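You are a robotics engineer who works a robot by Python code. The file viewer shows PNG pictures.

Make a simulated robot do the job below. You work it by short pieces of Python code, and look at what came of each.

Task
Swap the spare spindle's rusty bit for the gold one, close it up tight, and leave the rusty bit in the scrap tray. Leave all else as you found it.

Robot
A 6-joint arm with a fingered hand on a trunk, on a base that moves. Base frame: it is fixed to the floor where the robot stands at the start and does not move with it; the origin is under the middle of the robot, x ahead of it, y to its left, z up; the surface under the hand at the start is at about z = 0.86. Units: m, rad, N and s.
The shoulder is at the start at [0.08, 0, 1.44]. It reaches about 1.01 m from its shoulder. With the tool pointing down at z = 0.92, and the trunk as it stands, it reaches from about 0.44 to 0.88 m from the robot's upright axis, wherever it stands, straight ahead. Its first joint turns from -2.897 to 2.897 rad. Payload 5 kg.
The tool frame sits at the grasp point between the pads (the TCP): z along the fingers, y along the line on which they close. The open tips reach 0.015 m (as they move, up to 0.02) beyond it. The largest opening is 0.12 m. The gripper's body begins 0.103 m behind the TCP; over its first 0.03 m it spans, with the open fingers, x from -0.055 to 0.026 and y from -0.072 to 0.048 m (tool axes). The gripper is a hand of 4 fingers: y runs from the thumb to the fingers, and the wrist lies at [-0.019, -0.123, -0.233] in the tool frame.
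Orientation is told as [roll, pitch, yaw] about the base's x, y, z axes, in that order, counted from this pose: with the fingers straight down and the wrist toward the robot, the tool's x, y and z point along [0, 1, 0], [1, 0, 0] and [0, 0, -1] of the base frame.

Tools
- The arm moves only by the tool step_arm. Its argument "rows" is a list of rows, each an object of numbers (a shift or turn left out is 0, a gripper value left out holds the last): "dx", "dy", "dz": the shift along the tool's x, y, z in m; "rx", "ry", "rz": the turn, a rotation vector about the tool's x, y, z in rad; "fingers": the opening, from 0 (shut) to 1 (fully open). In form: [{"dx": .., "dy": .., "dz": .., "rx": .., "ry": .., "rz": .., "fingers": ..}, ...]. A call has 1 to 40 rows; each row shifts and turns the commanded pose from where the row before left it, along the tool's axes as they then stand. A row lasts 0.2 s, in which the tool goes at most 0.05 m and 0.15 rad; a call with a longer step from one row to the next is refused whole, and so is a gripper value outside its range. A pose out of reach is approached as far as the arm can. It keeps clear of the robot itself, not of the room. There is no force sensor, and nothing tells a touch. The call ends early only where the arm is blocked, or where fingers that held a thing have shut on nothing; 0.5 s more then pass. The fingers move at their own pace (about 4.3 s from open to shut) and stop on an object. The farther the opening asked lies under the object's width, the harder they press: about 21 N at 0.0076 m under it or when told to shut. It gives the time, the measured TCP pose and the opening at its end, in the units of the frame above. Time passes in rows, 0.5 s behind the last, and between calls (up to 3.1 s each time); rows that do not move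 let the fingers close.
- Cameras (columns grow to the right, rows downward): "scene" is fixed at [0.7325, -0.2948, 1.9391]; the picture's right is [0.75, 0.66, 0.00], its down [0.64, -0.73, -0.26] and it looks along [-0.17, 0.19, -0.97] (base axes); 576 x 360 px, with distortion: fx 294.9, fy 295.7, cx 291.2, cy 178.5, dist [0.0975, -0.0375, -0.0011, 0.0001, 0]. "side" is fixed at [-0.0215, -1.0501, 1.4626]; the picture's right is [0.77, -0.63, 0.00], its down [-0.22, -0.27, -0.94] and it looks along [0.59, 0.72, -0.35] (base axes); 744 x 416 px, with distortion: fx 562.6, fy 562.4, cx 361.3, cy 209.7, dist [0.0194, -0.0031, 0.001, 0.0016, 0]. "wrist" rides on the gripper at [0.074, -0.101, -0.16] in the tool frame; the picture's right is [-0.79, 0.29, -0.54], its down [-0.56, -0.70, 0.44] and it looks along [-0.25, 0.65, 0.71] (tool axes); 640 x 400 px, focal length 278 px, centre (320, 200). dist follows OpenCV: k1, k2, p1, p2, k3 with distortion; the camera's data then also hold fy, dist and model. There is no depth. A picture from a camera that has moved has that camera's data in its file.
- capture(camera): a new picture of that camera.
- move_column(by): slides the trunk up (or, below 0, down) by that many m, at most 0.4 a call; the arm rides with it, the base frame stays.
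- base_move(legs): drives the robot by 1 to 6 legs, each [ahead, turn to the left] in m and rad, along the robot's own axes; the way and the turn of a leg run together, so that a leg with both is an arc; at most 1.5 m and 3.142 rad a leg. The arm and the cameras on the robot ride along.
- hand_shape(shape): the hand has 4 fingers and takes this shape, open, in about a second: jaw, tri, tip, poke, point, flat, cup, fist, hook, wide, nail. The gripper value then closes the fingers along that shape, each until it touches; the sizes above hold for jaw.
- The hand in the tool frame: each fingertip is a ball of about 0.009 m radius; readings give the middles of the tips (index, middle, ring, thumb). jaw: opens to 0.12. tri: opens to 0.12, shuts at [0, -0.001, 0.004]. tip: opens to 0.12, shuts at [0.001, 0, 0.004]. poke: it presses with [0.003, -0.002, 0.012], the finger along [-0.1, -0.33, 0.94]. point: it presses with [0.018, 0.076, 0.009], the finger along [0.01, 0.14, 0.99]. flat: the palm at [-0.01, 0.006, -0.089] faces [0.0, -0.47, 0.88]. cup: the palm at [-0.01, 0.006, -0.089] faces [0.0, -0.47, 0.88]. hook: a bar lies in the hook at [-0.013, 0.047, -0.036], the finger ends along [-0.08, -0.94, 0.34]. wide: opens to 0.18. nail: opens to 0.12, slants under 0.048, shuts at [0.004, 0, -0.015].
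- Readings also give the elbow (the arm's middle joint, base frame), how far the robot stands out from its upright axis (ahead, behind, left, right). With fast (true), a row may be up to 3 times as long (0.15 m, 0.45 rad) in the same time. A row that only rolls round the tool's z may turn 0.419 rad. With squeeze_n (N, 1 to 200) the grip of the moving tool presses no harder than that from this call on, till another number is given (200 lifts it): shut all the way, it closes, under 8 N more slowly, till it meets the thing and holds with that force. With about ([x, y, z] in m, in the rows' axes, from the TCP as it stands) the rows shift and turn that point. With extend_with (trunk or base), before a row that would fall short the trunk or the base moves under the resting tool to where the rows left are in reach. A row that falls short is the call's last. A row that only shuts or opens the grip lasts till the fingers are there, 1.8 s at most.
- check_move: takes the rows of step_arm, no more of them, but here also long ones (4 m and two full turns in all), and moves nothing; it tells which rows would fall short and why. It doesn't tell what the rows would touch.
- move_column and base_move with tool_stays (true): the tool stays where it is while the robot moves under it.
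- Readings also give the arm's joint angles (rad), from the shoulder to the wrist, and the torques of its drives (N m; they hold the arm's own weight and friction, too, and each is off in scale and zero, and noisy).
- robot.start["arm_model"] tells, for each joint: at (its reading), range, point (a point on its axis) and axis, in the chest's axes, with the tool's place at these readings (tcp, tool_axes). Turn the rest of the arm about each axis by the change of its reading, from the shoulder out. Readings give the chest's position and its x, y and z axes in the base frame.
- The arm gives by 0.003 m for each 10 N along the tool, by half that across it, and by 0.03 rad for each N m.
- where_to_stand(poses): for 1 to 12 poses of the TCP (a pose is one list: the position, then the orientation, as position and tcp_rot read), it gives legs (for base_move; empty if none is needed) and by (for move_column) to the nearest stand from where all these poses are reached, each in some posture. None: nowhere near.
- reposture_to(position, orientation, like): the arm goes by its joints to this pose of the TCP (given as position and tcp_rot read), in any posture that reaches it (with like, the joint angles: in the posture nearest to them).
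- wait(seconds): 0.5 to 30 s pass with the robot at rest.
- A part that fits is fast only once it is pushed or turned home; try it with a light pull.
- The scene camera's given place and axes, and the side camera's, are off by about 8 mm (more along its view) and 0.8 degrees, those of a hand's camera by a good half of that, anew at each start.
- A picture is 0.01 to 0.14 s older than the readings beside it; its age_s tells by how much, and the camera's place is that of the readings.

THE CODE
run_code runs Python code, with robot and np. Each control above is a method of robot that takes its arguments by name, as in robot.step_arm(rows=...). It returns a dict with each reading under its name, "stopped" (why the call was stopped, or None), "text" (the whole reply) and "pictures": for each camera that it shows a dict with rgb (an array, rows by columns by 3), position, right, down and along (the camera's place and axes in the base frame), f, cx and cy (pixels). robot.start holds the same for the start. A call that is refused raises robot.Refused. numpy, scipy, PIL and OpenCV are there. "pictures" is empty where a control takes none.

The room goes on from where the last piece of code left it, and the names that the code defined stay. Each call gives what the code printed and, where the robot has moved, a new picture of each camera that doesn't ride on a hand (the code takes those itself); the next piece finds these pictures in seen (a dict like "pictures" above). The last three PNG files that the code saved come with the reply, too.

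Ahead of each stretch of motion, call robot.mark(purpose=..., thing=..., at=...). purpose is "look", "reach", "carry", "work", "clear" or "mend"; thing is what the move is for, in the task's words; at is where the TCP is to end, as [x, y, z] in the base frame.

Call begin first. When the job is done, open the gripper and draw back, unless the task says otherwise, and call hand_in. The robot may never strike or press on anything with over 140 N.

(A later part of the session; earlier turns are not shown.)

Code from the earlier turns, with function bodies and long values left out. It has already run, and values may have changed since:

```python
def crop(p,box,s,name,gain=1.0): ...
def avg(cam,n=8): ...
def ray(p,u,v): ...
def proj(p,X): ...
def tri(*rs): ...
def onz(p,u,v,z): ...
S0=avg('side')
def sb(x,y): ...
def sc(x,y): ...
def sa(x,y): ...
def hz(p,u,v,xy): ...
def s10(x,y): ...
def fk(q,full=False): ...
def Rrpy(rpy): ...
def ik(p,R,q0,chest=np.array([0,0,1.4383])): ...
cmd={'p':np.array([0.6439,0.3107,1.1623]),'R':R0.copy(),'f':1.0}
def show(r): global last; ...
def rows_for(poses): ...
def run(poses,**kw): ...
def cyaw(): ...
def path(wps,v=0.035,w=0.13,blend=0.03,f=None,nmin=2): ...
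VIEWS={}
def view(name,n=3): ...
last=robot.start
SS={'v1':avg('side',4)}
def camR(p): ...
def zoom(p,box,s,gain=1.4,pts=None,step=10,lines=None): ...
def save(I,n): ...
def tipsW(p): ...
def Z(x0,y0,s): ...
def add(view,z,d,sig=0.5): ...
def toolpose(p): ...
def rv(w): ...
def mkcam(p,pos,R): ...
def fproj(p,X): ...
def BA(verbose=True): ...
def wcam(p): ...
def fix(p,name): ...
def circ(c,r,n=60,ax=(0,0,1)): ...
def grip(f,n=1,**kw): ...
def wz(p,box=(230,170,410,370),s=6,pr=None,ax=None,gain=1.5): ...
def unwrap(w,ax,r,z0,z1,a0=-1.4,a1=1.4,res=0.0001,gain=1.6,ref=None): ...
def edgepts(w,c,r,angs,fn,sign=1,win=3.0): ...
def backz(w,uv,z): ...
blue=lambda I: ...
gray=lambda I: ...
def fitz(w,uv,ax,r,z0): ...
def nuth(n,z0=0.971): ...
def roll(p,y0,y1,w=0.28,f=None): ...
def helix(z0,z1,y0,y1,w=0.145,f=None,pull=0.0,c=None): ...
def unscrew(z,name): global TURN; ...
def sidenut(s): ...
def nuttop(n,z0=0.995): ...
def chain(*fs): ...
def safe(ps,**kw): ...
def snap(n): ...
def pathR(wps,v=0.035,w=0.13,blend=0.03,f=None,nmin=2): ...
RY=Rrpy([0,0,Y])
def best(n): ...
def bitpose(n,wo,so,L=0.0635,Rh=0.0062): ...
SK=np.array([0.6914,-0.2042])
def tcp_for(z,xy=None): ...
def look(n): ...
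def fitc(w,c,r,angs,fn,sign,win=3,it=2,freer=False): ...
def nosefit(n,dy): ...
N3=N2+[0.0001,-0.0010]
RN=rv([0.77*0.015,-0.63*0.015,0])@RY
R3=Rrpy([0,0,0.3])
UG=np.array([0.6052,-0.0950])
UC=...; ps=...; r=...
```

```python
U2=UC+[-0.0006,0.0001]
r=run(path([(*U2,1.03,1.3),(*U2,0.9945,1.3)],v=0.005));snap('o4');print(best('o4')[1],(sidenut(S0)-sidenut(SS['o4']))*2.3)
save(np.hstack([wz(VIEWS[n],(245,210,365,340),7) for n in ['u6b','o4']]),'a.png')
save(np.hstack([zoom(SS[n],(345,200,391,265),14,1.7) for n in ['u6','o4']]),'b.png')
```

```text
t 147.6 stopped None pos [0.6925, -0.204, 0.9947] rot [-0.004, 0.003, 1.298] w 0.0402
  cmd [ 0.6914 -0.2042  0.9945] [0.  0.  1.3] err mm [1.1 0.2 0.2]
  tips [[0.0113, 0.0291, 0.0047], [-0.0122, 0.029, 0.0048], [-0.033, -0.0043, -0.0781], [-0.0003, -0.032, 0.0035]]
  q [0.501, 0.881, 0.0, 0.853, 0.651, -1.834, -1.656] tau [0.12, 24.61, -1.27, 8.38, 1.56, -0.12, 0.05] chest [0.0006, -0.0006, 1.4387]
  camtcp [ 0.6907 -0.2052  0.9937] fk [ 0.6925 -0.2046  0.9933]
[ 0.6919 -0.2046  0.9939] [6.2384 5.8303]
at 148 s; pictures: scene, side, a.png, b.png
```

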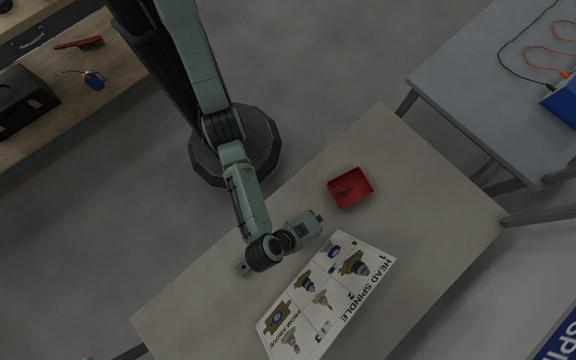

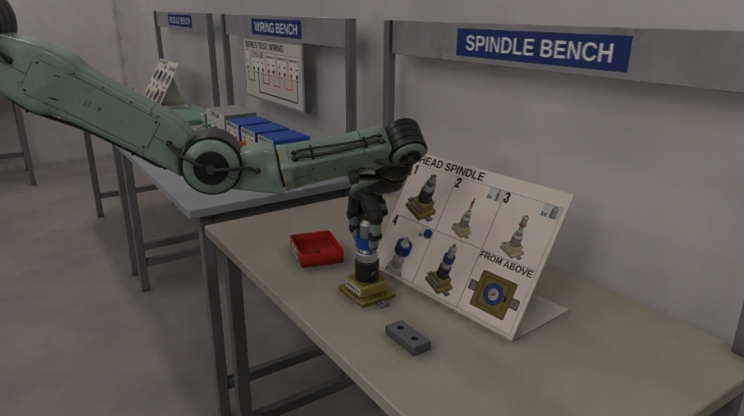

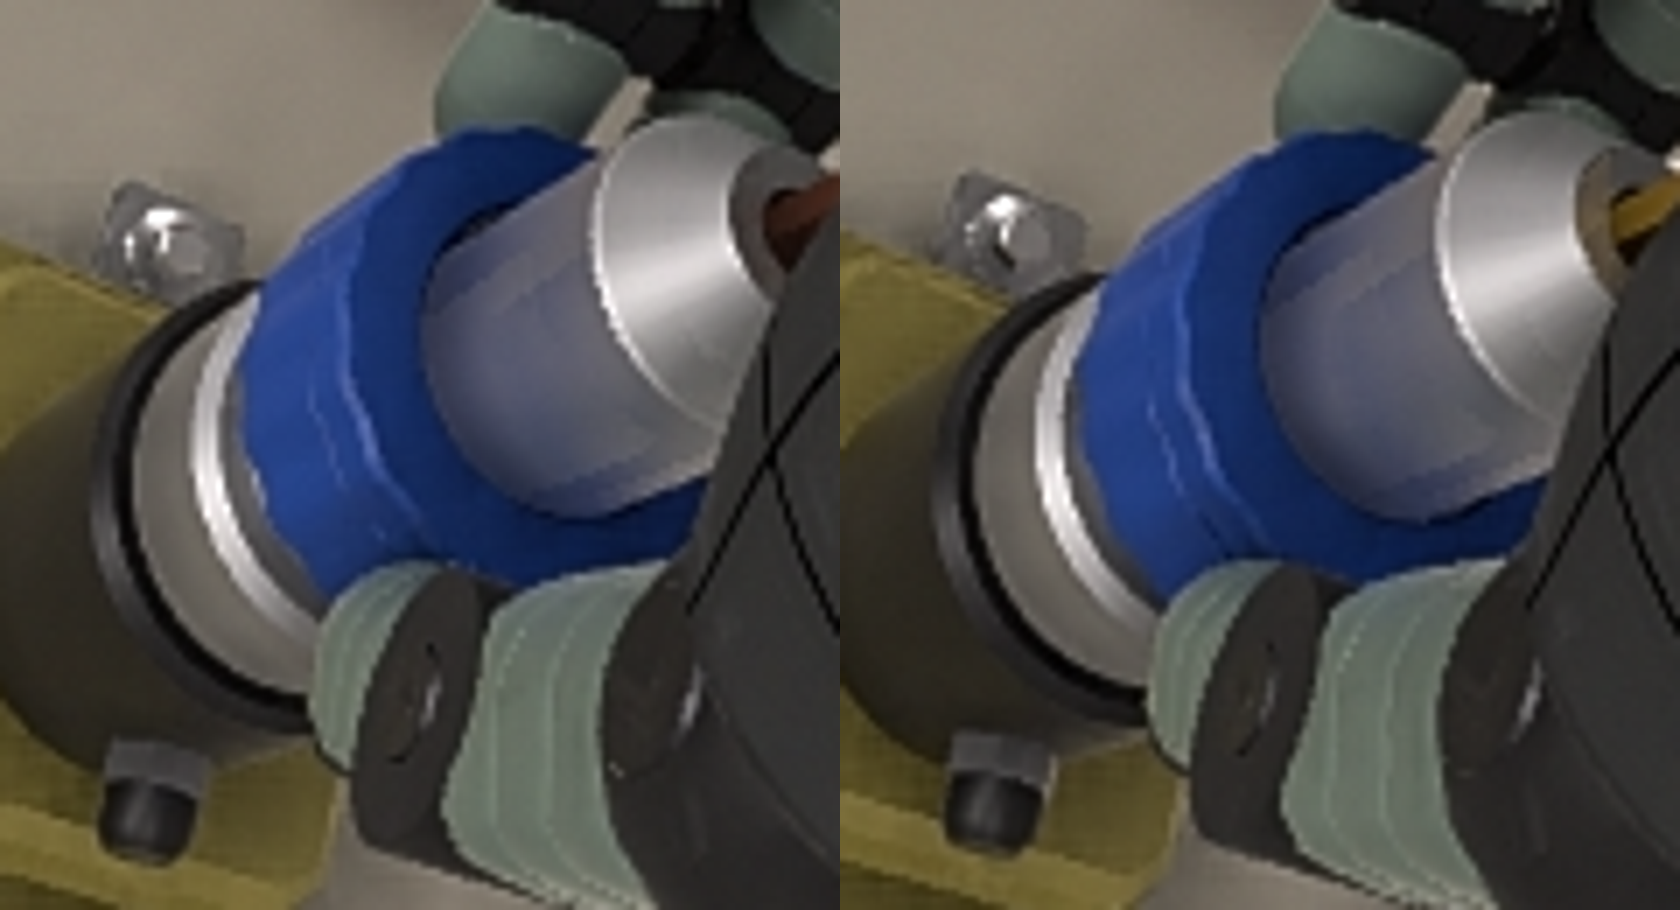

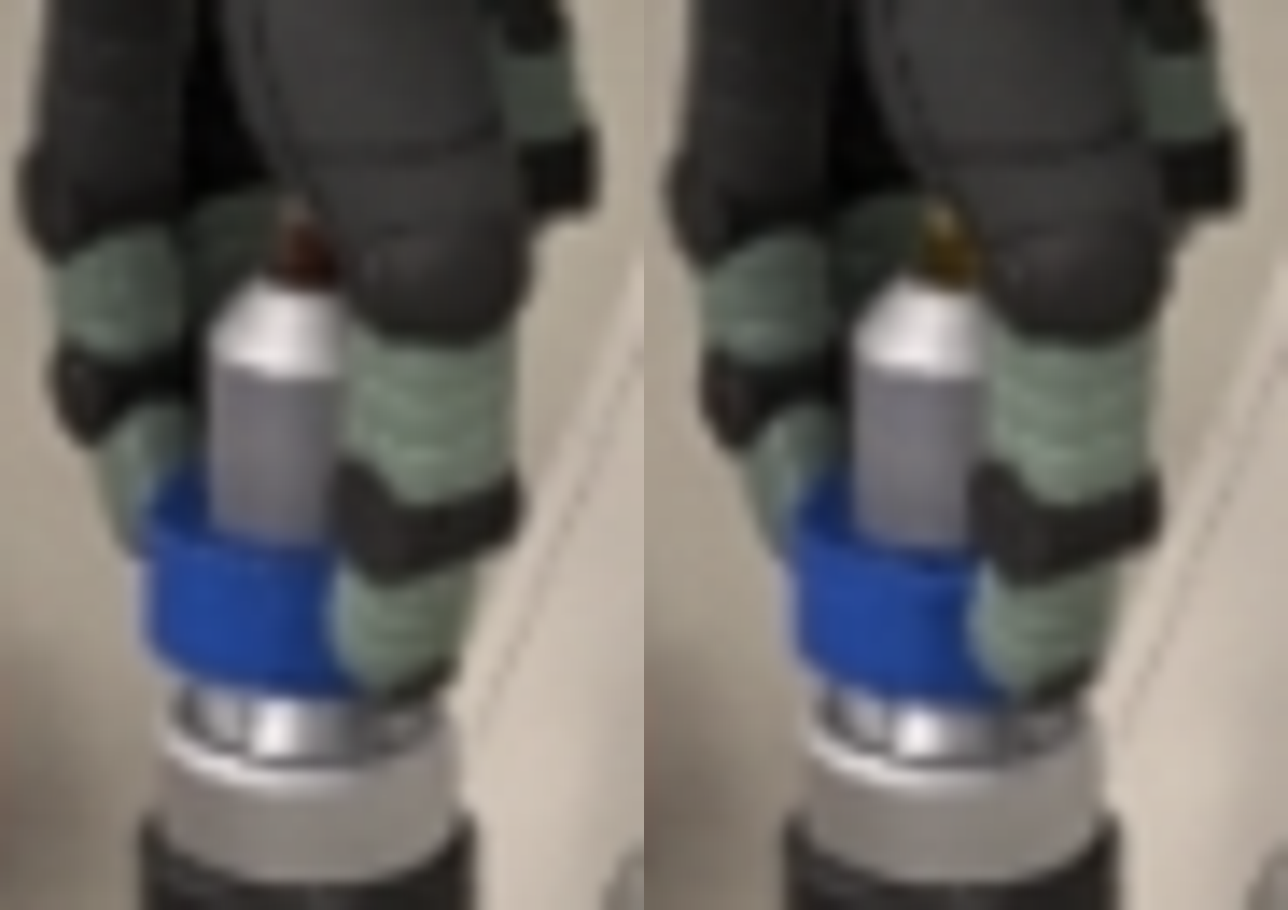

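```python
robot.mark(purpose='work',thing='blue nut of the spare spindle',at=[0.692,-0.204,0.988])
AC=np.array([0.6913,-0.2040])
r=run([(np.r_[AC,0.9932],cmd['R'],None)]+helix(0.9932,0.9921,1.3,-2.05));snap('w1b');nuth('w1b',0.976)
save(np.hstack([wz(VIEWS[n],(260,190,380,330),7) for n in ['u6a','w1b']]),'a.png')
save(np.hstack([zoom(SS[n],(345,215,391,270),14,1.7) for n in ['v3','w1b']]),'b.png')
```

```text
t 153.1 stopped None pos [0.6919, -0.2032, 0.9915] rot [0.001, -0.001, -2.052] w 0.0402
  cmd [ 0.6913 -0.204   0.9921] [ 0.    0.   -2.05] err mm [ 0.6  0.8 -0.6]
  tips [[0.011, 0.0283, 0.0047], [-0.0115, 0.0294, 0.0045], [-0.033, -0.0043, -0.0781], [0.0006, -0.0313, 0.0026]]
  q [0.131, 0.794, 0.0, 1.021, -0.665, -1.972, 1.702] tau [0.3, 24.15, -0.95, 8.66, -1.03, -0.25, 0.03] chest [0.0004, -0.0003, 1.4386]
  camtcp [ 0.6907 -0.2046  0.993 ] fk [ 0.6923 -0.205   0.993 ]
w1b nut bottom [0.9765 0.2887] collar [0.9481 0.0876] diff mm 28.38
at 153 s; pictures: scene, side, a.png, b.png
```

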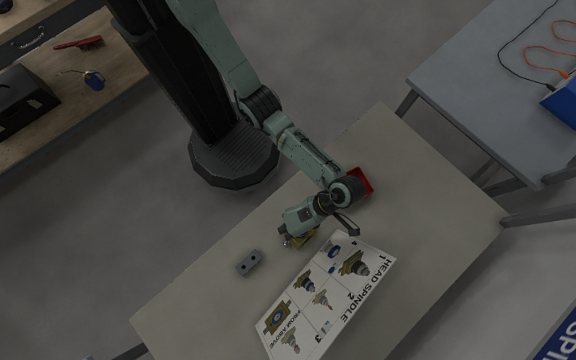

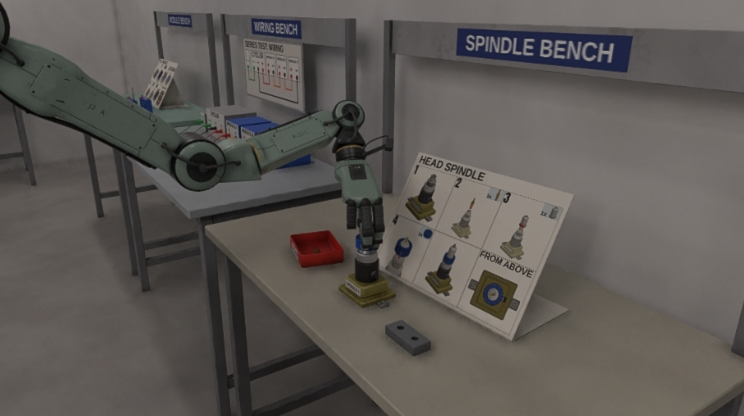

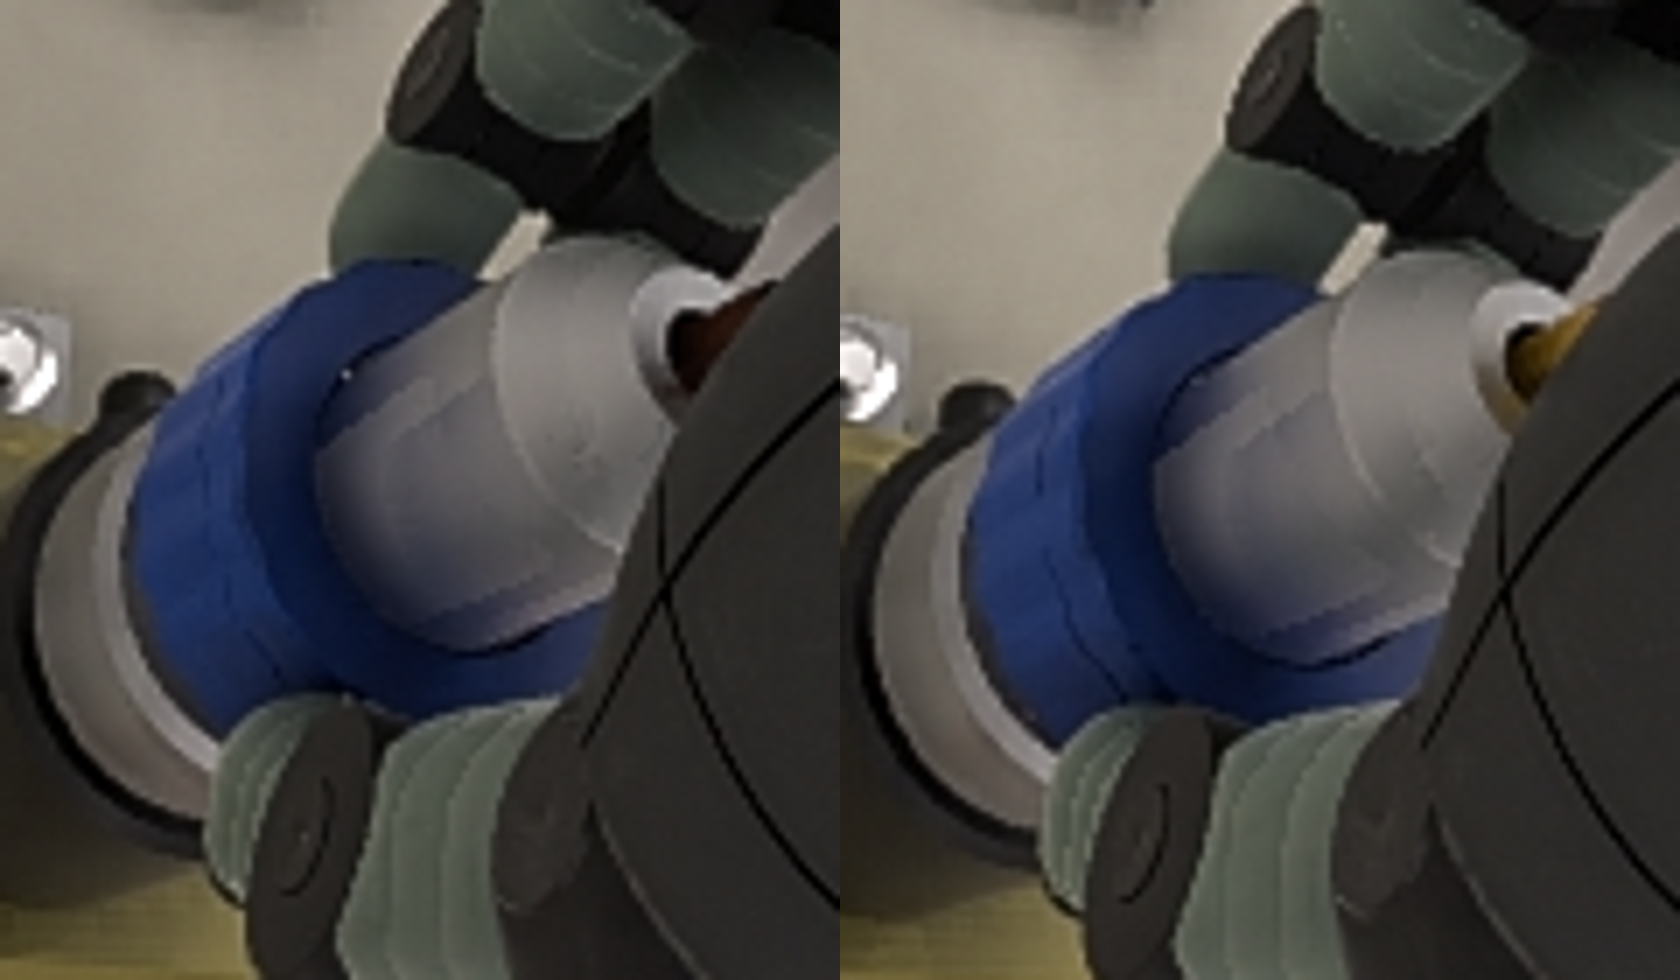

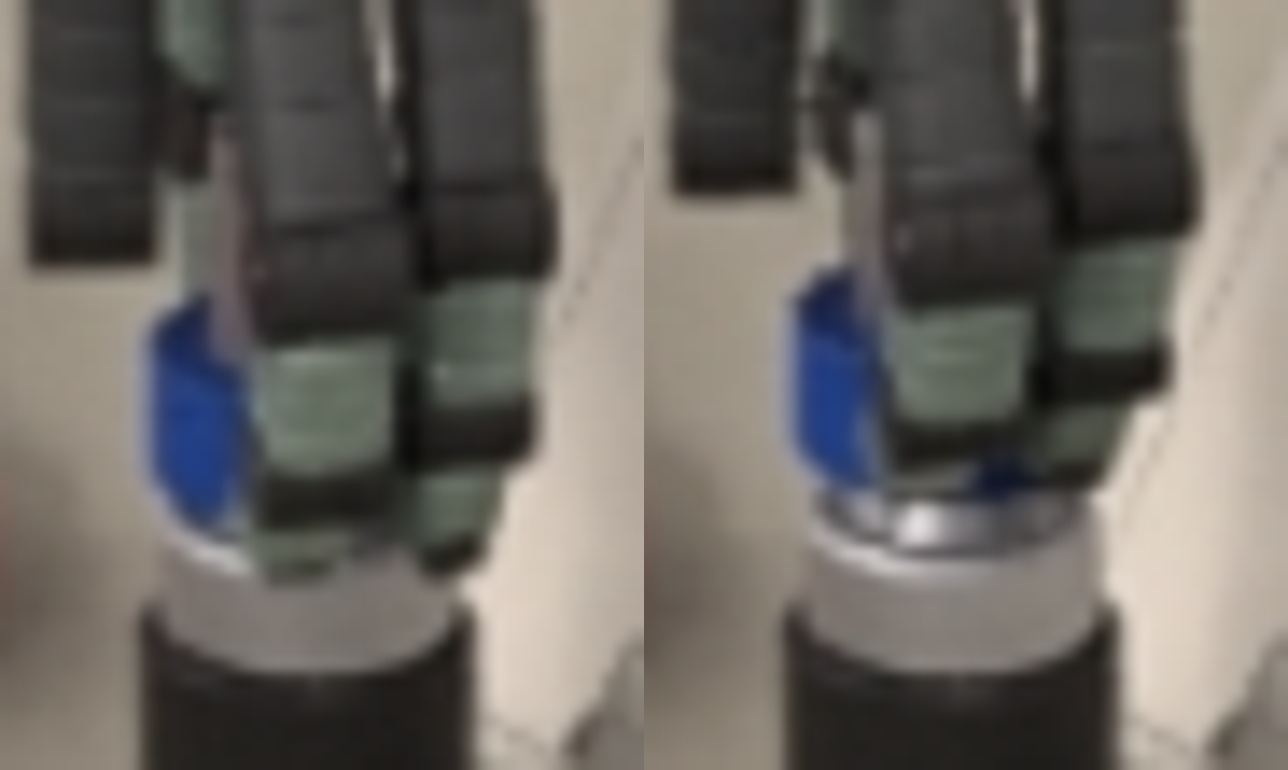

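```python
def regrip(z,name,y1=1.3):
    P=np.r_[AC,z]
    run([(cmd['p'].copy(),cmd['R'],0.54),(P,cmd['R'],None)]+roll(P,cyaw(),y1)+[(P,Rrpy([0,0,y1]),0.28)])
    snap(name);h=(sidenut(S0)-sidenut(SS[name]))*2.3;print('  NUT HEIGHT',h);return h.mean()
def tighten(z,name,y1=-2.05):
    y0=cyaw()
    run(helix(z-0.0003,z-0.0005-0.002*(y0-y1)/(2*np.pi),y0,y1));snap(name)
h=regrip(0.9922,'w2a')
if 0.038<last['width']<0.047: tighten(0.9922,'w2b')
save(np.hstack([wz(VIEWS[n],(260,190,380,330),7) for n in ['w2a','w2b']]),'a.png')
```

```text
t 159.0 stopped None pos [0.6914, -0.2027, 0.9935] rot [-0.002, -0.003, 1.3] w 0.0397
  cmd [ 0.6913 -0.204   0.9922] [0.  0.  1.3] err mm [0.1 1.3 1.3]
  tips [[0.011, 0.0273, 0.005], [-0.0123, 0.0282, 0.004], [-0.0329, -0.0085, -0.0723], [-0.0004, -0.0319, 0.0033]]
  q [0.501, 0.883, 0.0, 0.843, 0.653, -1.833, -1.665] tau [-0.49, 25.94, -1.0, 9.16, 1.67, -0.11, 0.09] chest [0.0005, -0.0004, 1.4386]
  camtcp [ 0.6921 -0.2044  0.9933] fk [ 0.6921 -0.2037  0.9916]
  NUT HEIGHT [4.9026 4.8648]
t 164.4 stopped None pos [0.6911, -0.2039, 0.9916] rot [0.003, -0.002, -2.053] w 0.0405
  cmd [ 0.6913 -0.204   0.9906] [ 0.    0.   -2.05] err mm [-0.2     0.1     0.9663]
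  tips [[0.011, 0.0273, 0.005], [-0.0117, 0.028, 0.005], [-0.0327, -0.0046, -0.0786], [0.0017, -0.0319, 0.0031]]
  q [0.131, 0.792, 0.0, 1.016, -0.663, -1.969, 1.707] tau [-0.94, 23.34, -1.32, 7.9, -0.55, 0.29, 0.13] chest [0.0, -0.0007, 1.4386]
  camtcp [ 0.691  -0.2048  0.991 ] fk [ 0.6911 -0.2052  0.9899]
at 164 s; pictures: scene, side, a.png
```

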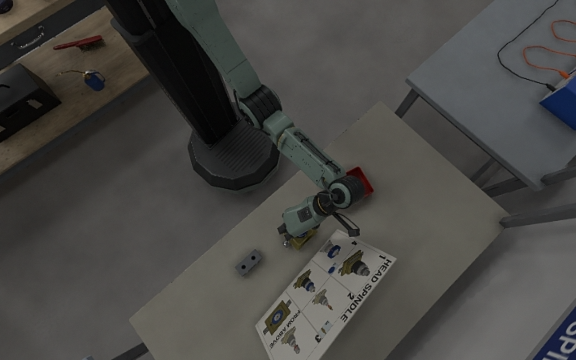

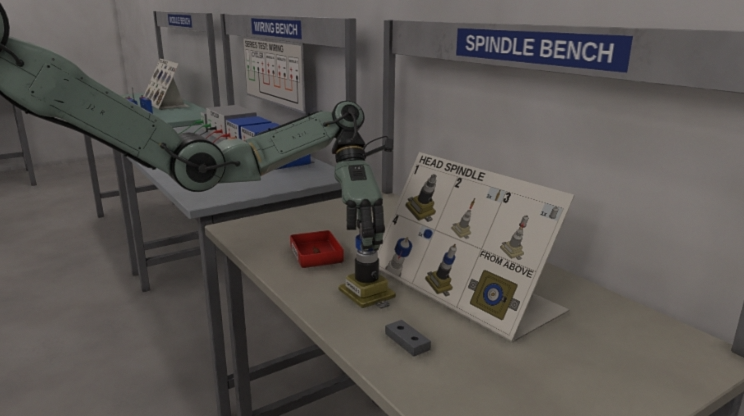

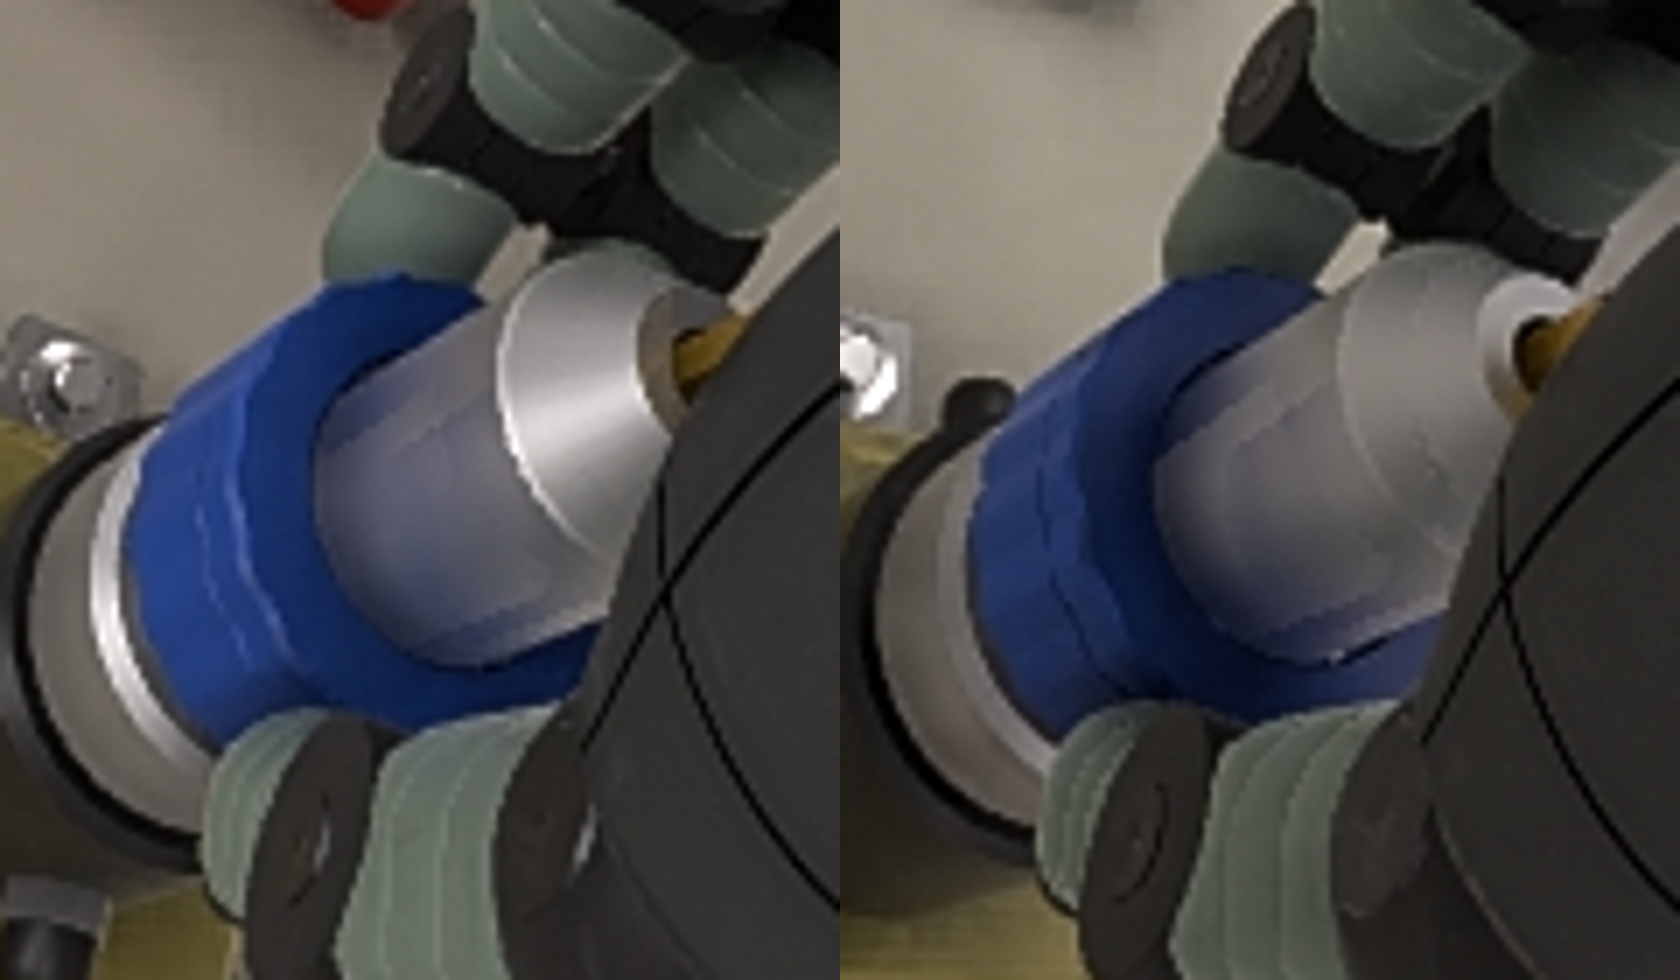

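```python
AC=np.array([0.6914,-0.2038])
for k,(z,e) in enumerate([(0.9908,3.85),(0.9897,2.8),(0.9886,1.7)]):
    n='w%d'%(k+3);h=regrip(z,n+'a')
    if not(0.038<last['width']<0.047) or abs(h-e)>0.5: print('unexpected');break
    d=best(n+'a')[1]-cmd['p'];print('  offset',d*1e3)
    if np.abs(d).max()>0.003: print('drift');break
    tighten(z,n+'b')
    if last['stopped'] or abs(last['tcp_rot'][2]+2.05)>0.015: print('resistance');break
save(np.hstack([wz(VIEWS[n],(260,190,380,330),7) for n in list(VIEWS)[-2:]]),'a.png')
```

```text
t 170.3 stopped None pos [0.6925, -0.2039, 0.9904] rot [0.0, -0.001, 1.295] w 0.041
  cmd [ 0.6914 -0.2038  0.9908] [0.  0.  1.3] err mm [ 1.1 -0.1 -0.4]
  tips [[0.0111, 0.0285, 0.0051], [-0.0119, 0.0285, 0.0037], [-0.0339, -0.0083, -0.072], [-0.0004, -0.0326, 0.0032]]
  q [0.501, 0.883, 0.0, 0.838, 0.651, -1.826, -1.662] tau [-0.18, 25.59, -0.91, 9.09, 1.6, -0.44, 0.08] chest [0.0006, -0.0005, 1.4386]
  camtcp [ 0.6918 -0.2041  0.9908] fk [ 0.6926 -0.2042  0.9898]
  NUT HEIGHT [3.9205 3.8883]
  offset [ 0.9266 -0.2607 -0.4651]
t 175.8 stopped None pos [0.6909, -0.2049, 0.9898] rot [0.002, -0.006, -2.051] w 0.0401
  cmd [ 0.6914 -0.2038  0.9892] [ 0.    0.   -2.05] err mm [-0.5    -1.1     0.5663]
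  tips [[0.0117, 0.0275, 0.0041], [-0.011, 0.0277, 0.0042], [-0.0334, -0.0044, -0.0768], [-0.0004, -0.0326, 0.0032]]
  q [0.131, 0.792, 0.0, 1.011, -0.665, -1.965, 1.709] tau [-0.58, 24.51, -0.99, 8.65, -0.84, 0.28, 0.11] chest [-0.0001, -0.0005, 1.4386]
  camtcp [ 0.6916 -0.2056  0.9895] fk [ 0.691  -0.2057  0.9886]
t 181.7 stopped None pos [0.6918, -0.2041, 0.9887] rot [-0.005, 0.002, 1.299] w 0.0405
  cmd [ 0.6914 -0.2038  0.9897] [0.  0.  1.3] err mm [ 0.4 -0.3 -1. ]
  tips [[0.011, 0.0281, 0.0056], [-0.0115, 0.028, 0.0043], [-0.0328, -0.008, -0.072], [-0.0004, -0.0326, 0.0032]]
  q [0.501, 0.881, 0.0, 0.838, 0.649, -1.824, -1.669] tau [-0.55, 25.74, -1.06, 9.0, 1.71, -0.08, 0.07] chest [0.0003, -0.0005, 1.4386]
  camtcp [ 0.6925 -0.205   0.9889] fk [ 0.6921 -0.2045  0.9882]
  NUT HEIGHT [2.5155 2.8477]
  offset [ 0.7476 -0.7207 -1.1076]
t 187.3 stopped None pos [0.6905, -0.2046, 0.9865] rot [0.001, -0.005, -2.051] w 0.0398
  cmd [ 0.6914 -0.2038  0.9881] [ 0.    0.   -2.05] err mm [-0.9    -0.8    -1.6337]
  tips [[0.0123, 0.0282, 0.0052], [-0.0124, 0.0284, 0.0054], [-0.0336, -0.0052, -0.0786], [0.0016, -0.0325, 0.0039]]
  q [0.129, 0.789, 0.0, 1.011, -0.665, -1.96, 1.71] tau [-1.61, 22.72, -0.94, 8.38, -0.45, -0.1, 0.02] chest [0.0, -0.0008, 1.4386]
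  camtcp [ 0.6906 -0.205   0.9872] fk [ 0.6914 -0.205   0.9867]
t 193.9 stopped None pos [0.6928, -0.2042, 0.9872] rot [0.001, -0.001, 1.302] w 0.0407
  cmd [ 0.6914 -0.2038  0.9886] [0.  0.  1.3] err mm [ 1.4 -0.4 -1.4]
  tips [[0.0113, 0.0277, 0.0049], [-0.0112, 0.029, 0.0042], [-0.0335, -0.0068, -0.0766], [-0.0005, -0.032, 0.0026]]
  q [0.501, 0.885, 0.0, 0.824, 0.649, -1.819, -1.674] tau [0.36, 27.58, -1.5, 10.16, 1.93, -0.14, 0.01] chest [-0.0001, -0.0009, 1.4395]
  camtcp [ 0.692  -0.2037  0.9856] fk [ 0.692  -0.2048  0.9873]
  NUT HEIGHT [1.9027 1.6451]
  offset [ 0.8733 -0.4305 -1.9013]
t 199.3 stopped None pos [0.6917, -0.2048, 0.9863] rot [0.0, -0.006, -2.049] w 0.039
  cmd [ 0.6914 -0.2038  0.987 ] [ 0.    0.   -2.05] err mm [ 0.3    -1.     -0.7337]
  tips [[0.0122, 0.0283, 0.0048], [-0.0112, 0.029, 0.0042], [-0.033, -0.0049, -0.0782], [0.0014, -0.0323, 0.0037]]
  q [0.129, 0.791, 0.0, 1.002, -0.663, -1.957, 1.716] tau [-1.01, 25.09, -1.68, 9.2, -0.98, 0.49, 0.22] chest [0.0001, 0.0002, 1.4393]
  camtcp [ 0.6923 -0.2056  0.9858] fk [ 0.6917 -0.2039  0.9857]
at 199 s; pictures: scene, side, a.png
```

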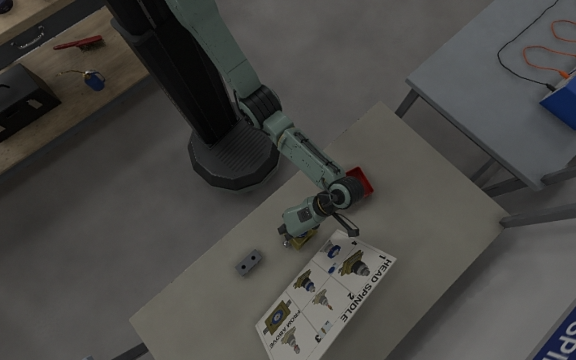

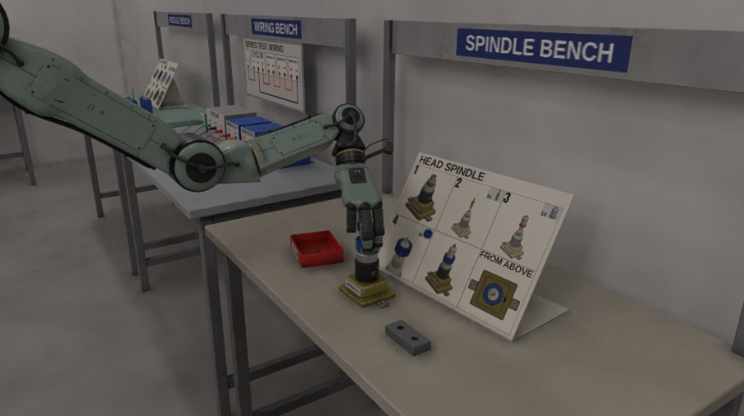

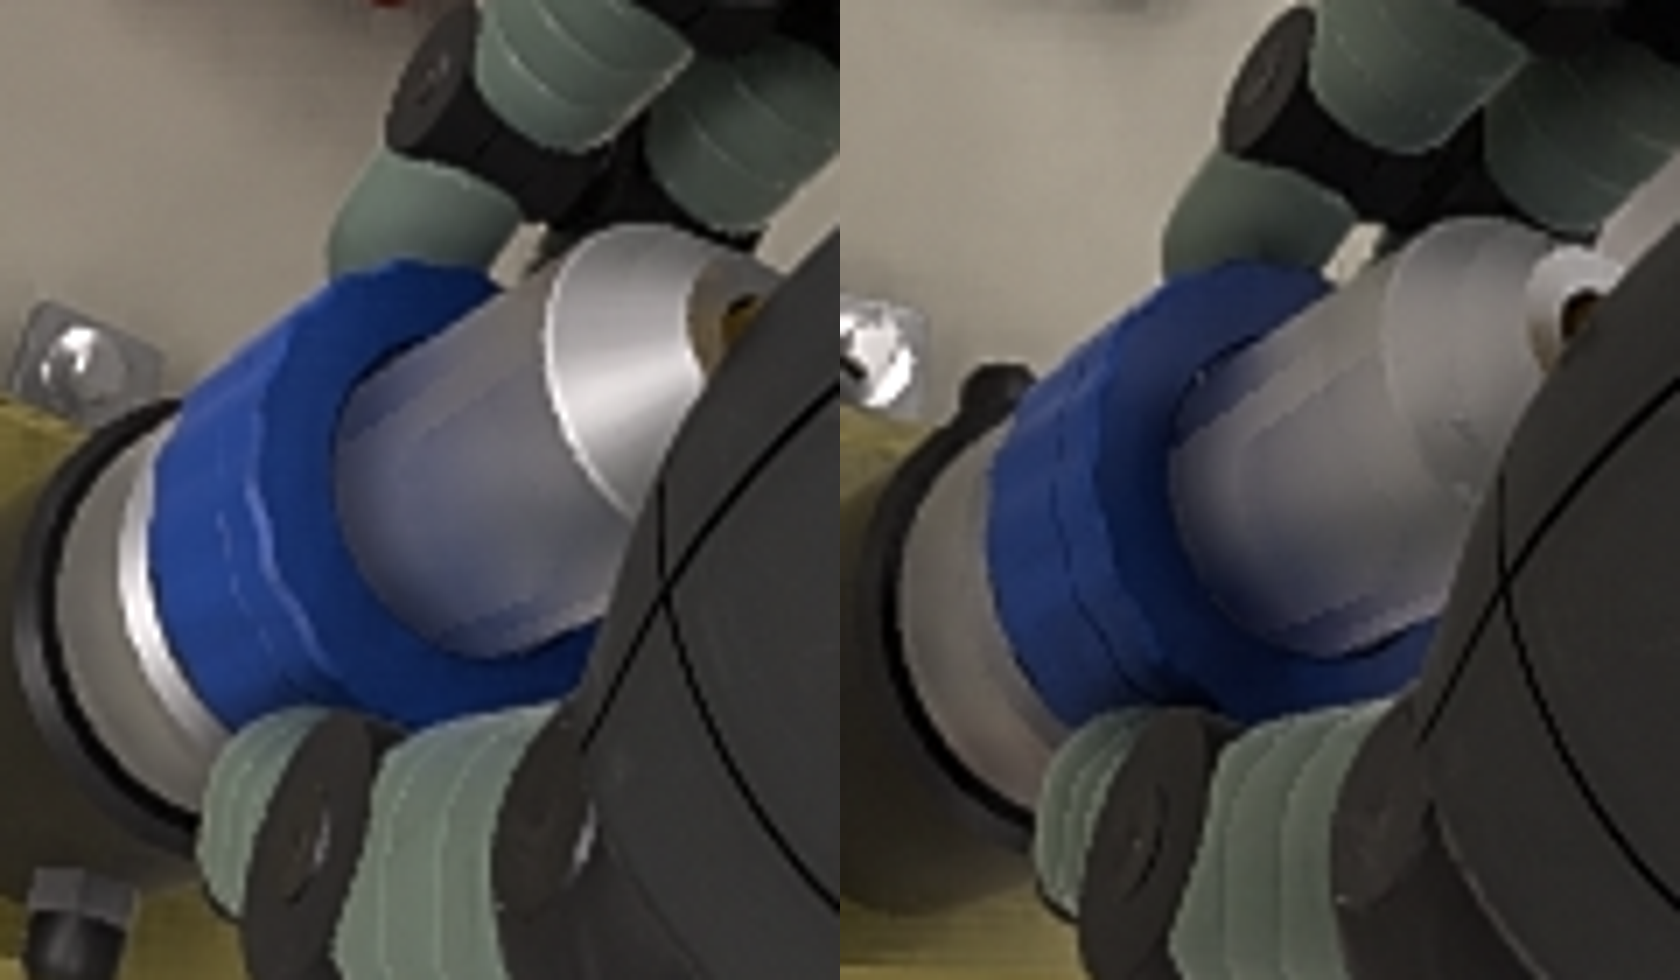

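```python
cmd['p']=cmd['p']+[0.0005,-0.0006,-0.001]
AC=np.array([0.6917,-0.2041])
h=regrip(0.9872,'w6a');print(best('w6a')[1])
if 0.038<last['width']<0.047 and 0.4<h<1.1:
    tighten(0.9872,'w6b',-0.65)
save(np.hstack([wz(VIEWS[n],(260,190,380,330),7) for n in list(VIEWS)[-2:]]),'a.png')
print((sidenut(S0)-sidenut(SS['w6b']))*2.3)
```

```text
t 205.2 stopped None pos [0.6924, -0.2035, 0.9863] rot [0.0, -0.001, 1.301] w 0.0384
  cmd [ 0.6917 -0.2041  0.9872] [0.  0.  1.3] err mm [ 0.7  0.6 -0.9]
  tips [[0.0108, 0.0277, 0.005], [-0.0107, 0.0284, 0.0052], [-0.0325, -0.0081, -0.0721], [0.0003, -0.0318, 0.0038]]
  q [0.501, 0.883, 0.0, 0.826, 0.651, -1.817, -1.672] tau [-0.84, 25.46, -0.88, 9.19, 1.64, -0.16, 0.21] chest [0.0004, 0.0004, 1.4393]
  camtcp [ 0.6923 -0.206   0.9868] fk [ 0.6927 -0.203   0.9866]
  NUT HEIGHT [0.7772 0.891 ]
[ 0.6925 -0.2042  0.9866]
t 208.6 stopped None pos [0.6939, -0.2036, 0.9844] rot [0.002, -0.006, -0.641] w 0.0388
  cmd [ 0.6917 -0.2041  0.9861] [ 0.    0.   -0.65] err mm [ 2.2     0.5    -1.6793]
  tips [[0.0121, 0.0279, 0.0049], [-0.0104, 0.0291, 0.0048], [-0.0328, -0.0054, -0.0777], [-0.0018, -0.032, 0.0034]]
  q [0.283, 0.431, 0.0, 1.648, -0.215, -1.461, 0.314] tau [-0.37, 18.07, -1.2, 9.41, -0.36, 0.65, 0.14] chest [0.0008, -0.0003, 1.4399]
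  camtcp [ 0.6936 -0.2045  0.9861] fk [ 0.6925 -0.2046  0.9857]
[0.2248 0.1977]
at 209 s; pictures: scene, side, a.png
```

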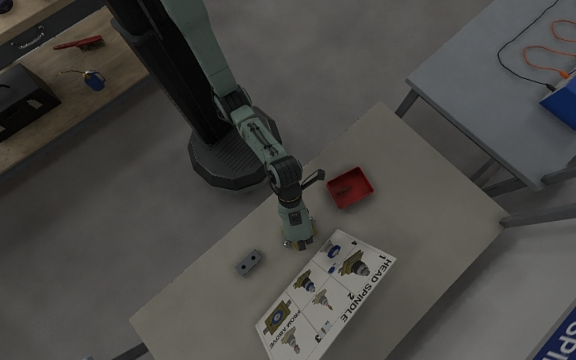

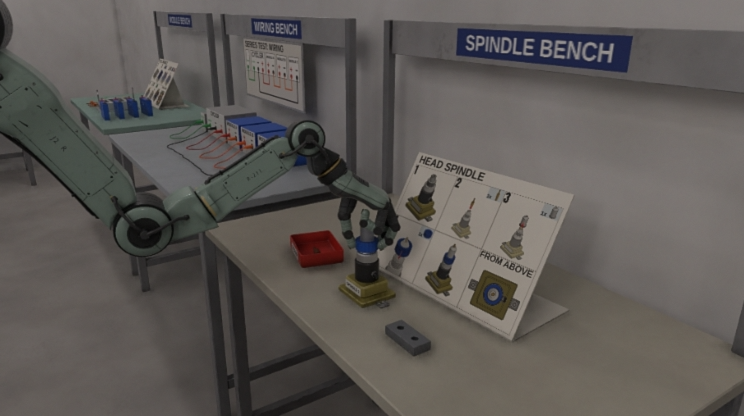

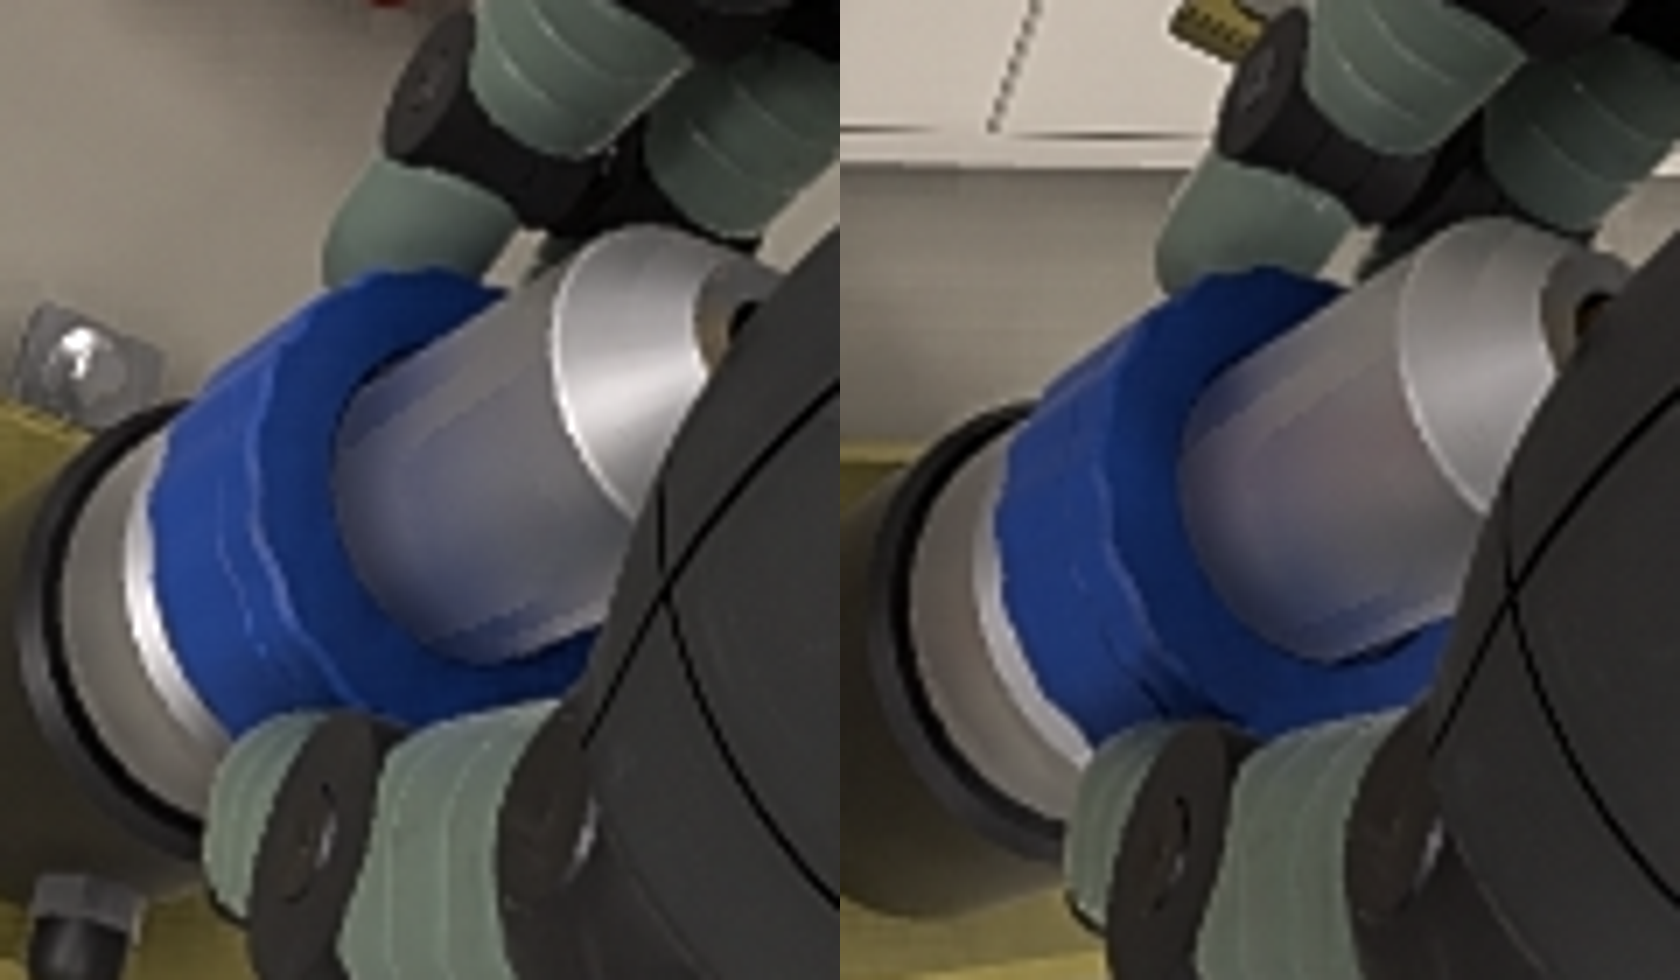

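```python
def flute(n,z0=0.971,N=None,verbose=True):
    w,t,R=best(n);an=np.linspace(-1.0,0.55,90)
    c=fitc(w,np.r_[SK,z0],0.0243,an,blue,-1,4)[0]
    Q=backz(w,edgepts(w,c,0.0243,an,lambda I:I[...,0],1,2),z0)[:,:2]-c[:2]
    th=np.unwrap(np.arctan2(Q[:,1],Q[:,0]));rr=np.linalg.norm(Q,axis=1)*1e3;o=[]
    for k in ([N] if N else range(12,25)):
        A=np.c_[np.cos(k*th),np.sin(k*th),np.ones(len(th)),np.cos(th),np.sin(th)];x=np.linalg.lstsq(A,rr,rcond=None)[0]
        o.append((round(float(np.std(A@x-rr)),3),k,round(float(np.hypot(*x[:2])),2),round(float(np.arctan2(x[1],x[0])/k%(2*np.pi/k)),3)))
    b=min(o);yaw=VIEWS[n]['rpy'][2]
    if verbose: print(n,'rms,N,amp,world phase',b,'yaw',yaw,'in hand',round((b[3]-yaw)%(2*np.pi/b[1]),3))
    return b
for n in ['v2','v3','g1','g2','w6a','w6b']: flute(n)
for N in (16,18):
  print(N)
  for n,z in [('v2',.971),('v3',.971),('g1',.971),('g2',.9713),('g3',.972),('w5a',.9728),('w5b',.9718),('w6a',.9718),('w6b',.9712)]: flute(n,z,N)
```

```text
v2 rms,N,amp,world phase (0.091, 17, 0.26, 0.23) yaw -1.498 in hand 0.25
v3 rms,N,amp,world phase (0.308, 19, 0.24, 0.301) yaw -2.052 in hand 0.038
g1 rms,N,amp,world phase (0.264, 18, 0.31, 0.302) yaw -2.051 in hand 0.259
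g2 rms,N,amp,world phase (0.192, 19, 0.28, 0.221) yaw -0.995 in hand 0.224
w6a rms,N,amp,world phase (0.272, 14, 0.21, 0.006) yaw 1.301 in hand 0.051
w6b rms,N,amp,world phase (0.193, 19, 0.3, 0.321) yaw -0.641 in hand 0.301
16
v2 rms,N,amp,world phase (0.13, 16, 0.23, 0.193) yaw -1.498 in hand 0.12
v3 rms,N,amp,world phase (0.351, 16, 0.03, 0.079) yaw -2.052 in hand 0.168
g1 rms,N,amp,world phase (0.322, 16, 0.18, 0.336) yaw -2.051 in hand 0.031
g2 rms,N,amp,world phase (0.268, 16, 0.1, 0.373) yaw -0.995 in hand 0.19
g3 rms,N,amp,world phase (0.338, 16, 0.04, 0.266) yaw 1.307 in hand 0.137
w5a rms,N,amp,world phase (0.277, 16, 0.07, 0.224) yaw 1.302 in hand 0.1
w5b rms,N,amp,world phase (0.3, 16, 0.08, 0.066) yaw -2.049 in hand 0.152
w6a rms,N,amp,world phase (0.288, 16, 0.16, 0.048) yaw 1.301 in hand 0.318
w6b rms,N,amp,world phase (0.297, 16, 0.13, 0.125) yaw -0.641 in hand 0.373
18
v2 rms,N,amp,world phase (0.093, 18, 0.27, 0.263) yaw -1.498 in hand 0.016
v3 rms,N,amp,world phase (0.32, 18, 0.21, 0.311) yaw -2.052 in hand 0.269
g1 rms,N,amp,world phase (0.264, 18, 0.31, 0.302) yaw -2.051 in hand 0.259
g2 rms,N,amp,world phase (0.202, 18, 0.27, 0.157) yaw -0.995 in hand 0.105
g3 rms,N,amp,world phase (0.31, 18, 0.19, 0.314) yaw 1.307 in hand 0.054
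w5a rms,N,amp,world phase (0.261, 18, 0.15, 0.176) yaw 1.302 in hand 0.27
w5b rms,N,amp,world phase (0.303, 18, 0.05, 0.334) yaw -2.049 in hand 0.289
w6a rms,N,amp,world phase (0.297, 18, 0.12, 0.005) yaw 1.301 in hand 0.1
w6b rms,N,amp,world phase (0.245, 18, 0.28, 0.25) yaw -0.641 in hand 0.193
at 209 s; pictures: none, as the robot has not moved
```

```python
PH=[flute('w6b',0.971,18)[3]]
def more(name,d=0.25):
    y0=cyaw();P=cmd['p'].copy()
    run([(P,Rrpy([0,0,y0-d*u]),0.0) for u in (0.3,0.7,1.0)]);snap(name)
    ph=flute(name,0.971,18)[3];per=2*np.pi/18;mv=(PH[-1]-ph+0.05)%per-0.05;PH.append(ph)
    print('  nut turned',round(mv,3),'of',d,'height',(sidenut(S0)-sidenut(SS[name]))*2.3);return mv
mv=more('x1')
if mv>0.17 and not last['stopped']: mv=more('x2')
save(np.hstack([wz(VIEWS[n],(260,190,380,330),7) for n in list(VIEWS)[-2:]]),'a.png')
```

```text
w6b rms,N,amp,world phase (0.199, 18, 0.29, 0.255) yaw -0.641 in hand 0.198
t 209.6 stopped None pos [0.694, -0.2035, 0.984] rot [0.0, 0.001, -0.894] w 0.0391
  cmd [ 0.6917 -0.2041  0.9861] [ 0.   0.  -0.9] err mm [ 2.3     0.6    -2.0793]
  tips [[0.0121, 0.0279, 0.0049], [-0.0104, 0.0291, 0.0048], [-0.0328, -0.0054, -0.0777], [-0.0018, -0.0319, 0.0034]]
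  q [0.227, 0.459, 0.0, 1.602, -0.379, -1.529, 0.578] tau [-0.79, 18.52, -1.17, 8.5, -0.48, 0.18, 0.43] chest [0.0009, -0.0003, 1.4399]
  camtcp [ 0.6918 -0.2037  0.9851] fk [ 0.6929 -0.2034  0.9851]
x1 rms,N,amp,world phase (0.244, 18, 0.26, 0.021) yaw -0.894 in hand 0.217
  nut turned 0.234 of 0.25 height [0.1093 0.1354]
t 210.7 stopped None pos [0.6972, -0.202, 0.9842] rot [0.009, -0.008, -1.134] w 0.0376
  cmd [ 0.6917 -0.2041  0.9861] [ 0.    0.   -1.15] err mm [ 5.5     2.1    -1.8793]
  tips [[0.0119, 0.0258, 0.0039], [-0.0116, 0.0308, 0.0052], [-0.0328, -0.0054, -0.0777], [0.0065, -0.0287, 0.0038]]
  q [0.178, 0.503, 0.0, 1.527, -0.515, -1.604, 0.831] tau [2.6, 16.25, -1.21, 7.69, -2.26, -2.06, -0.02] chest [0.0022, -0.0001, 1.4395]
  camtcp [ 0.6969 -0.2016  0.9846] fk [ 0.6977 -0.2018  0.9857]
x2 rms,N,amp,world phase (0.615, 18, 0.19, 0.065) yaw -1.134 in hand 0.152
  nut turned -0.044 of 0.25 height [0.3895 0.1333]
at 211 s; pictures: scene, side, a.png
```

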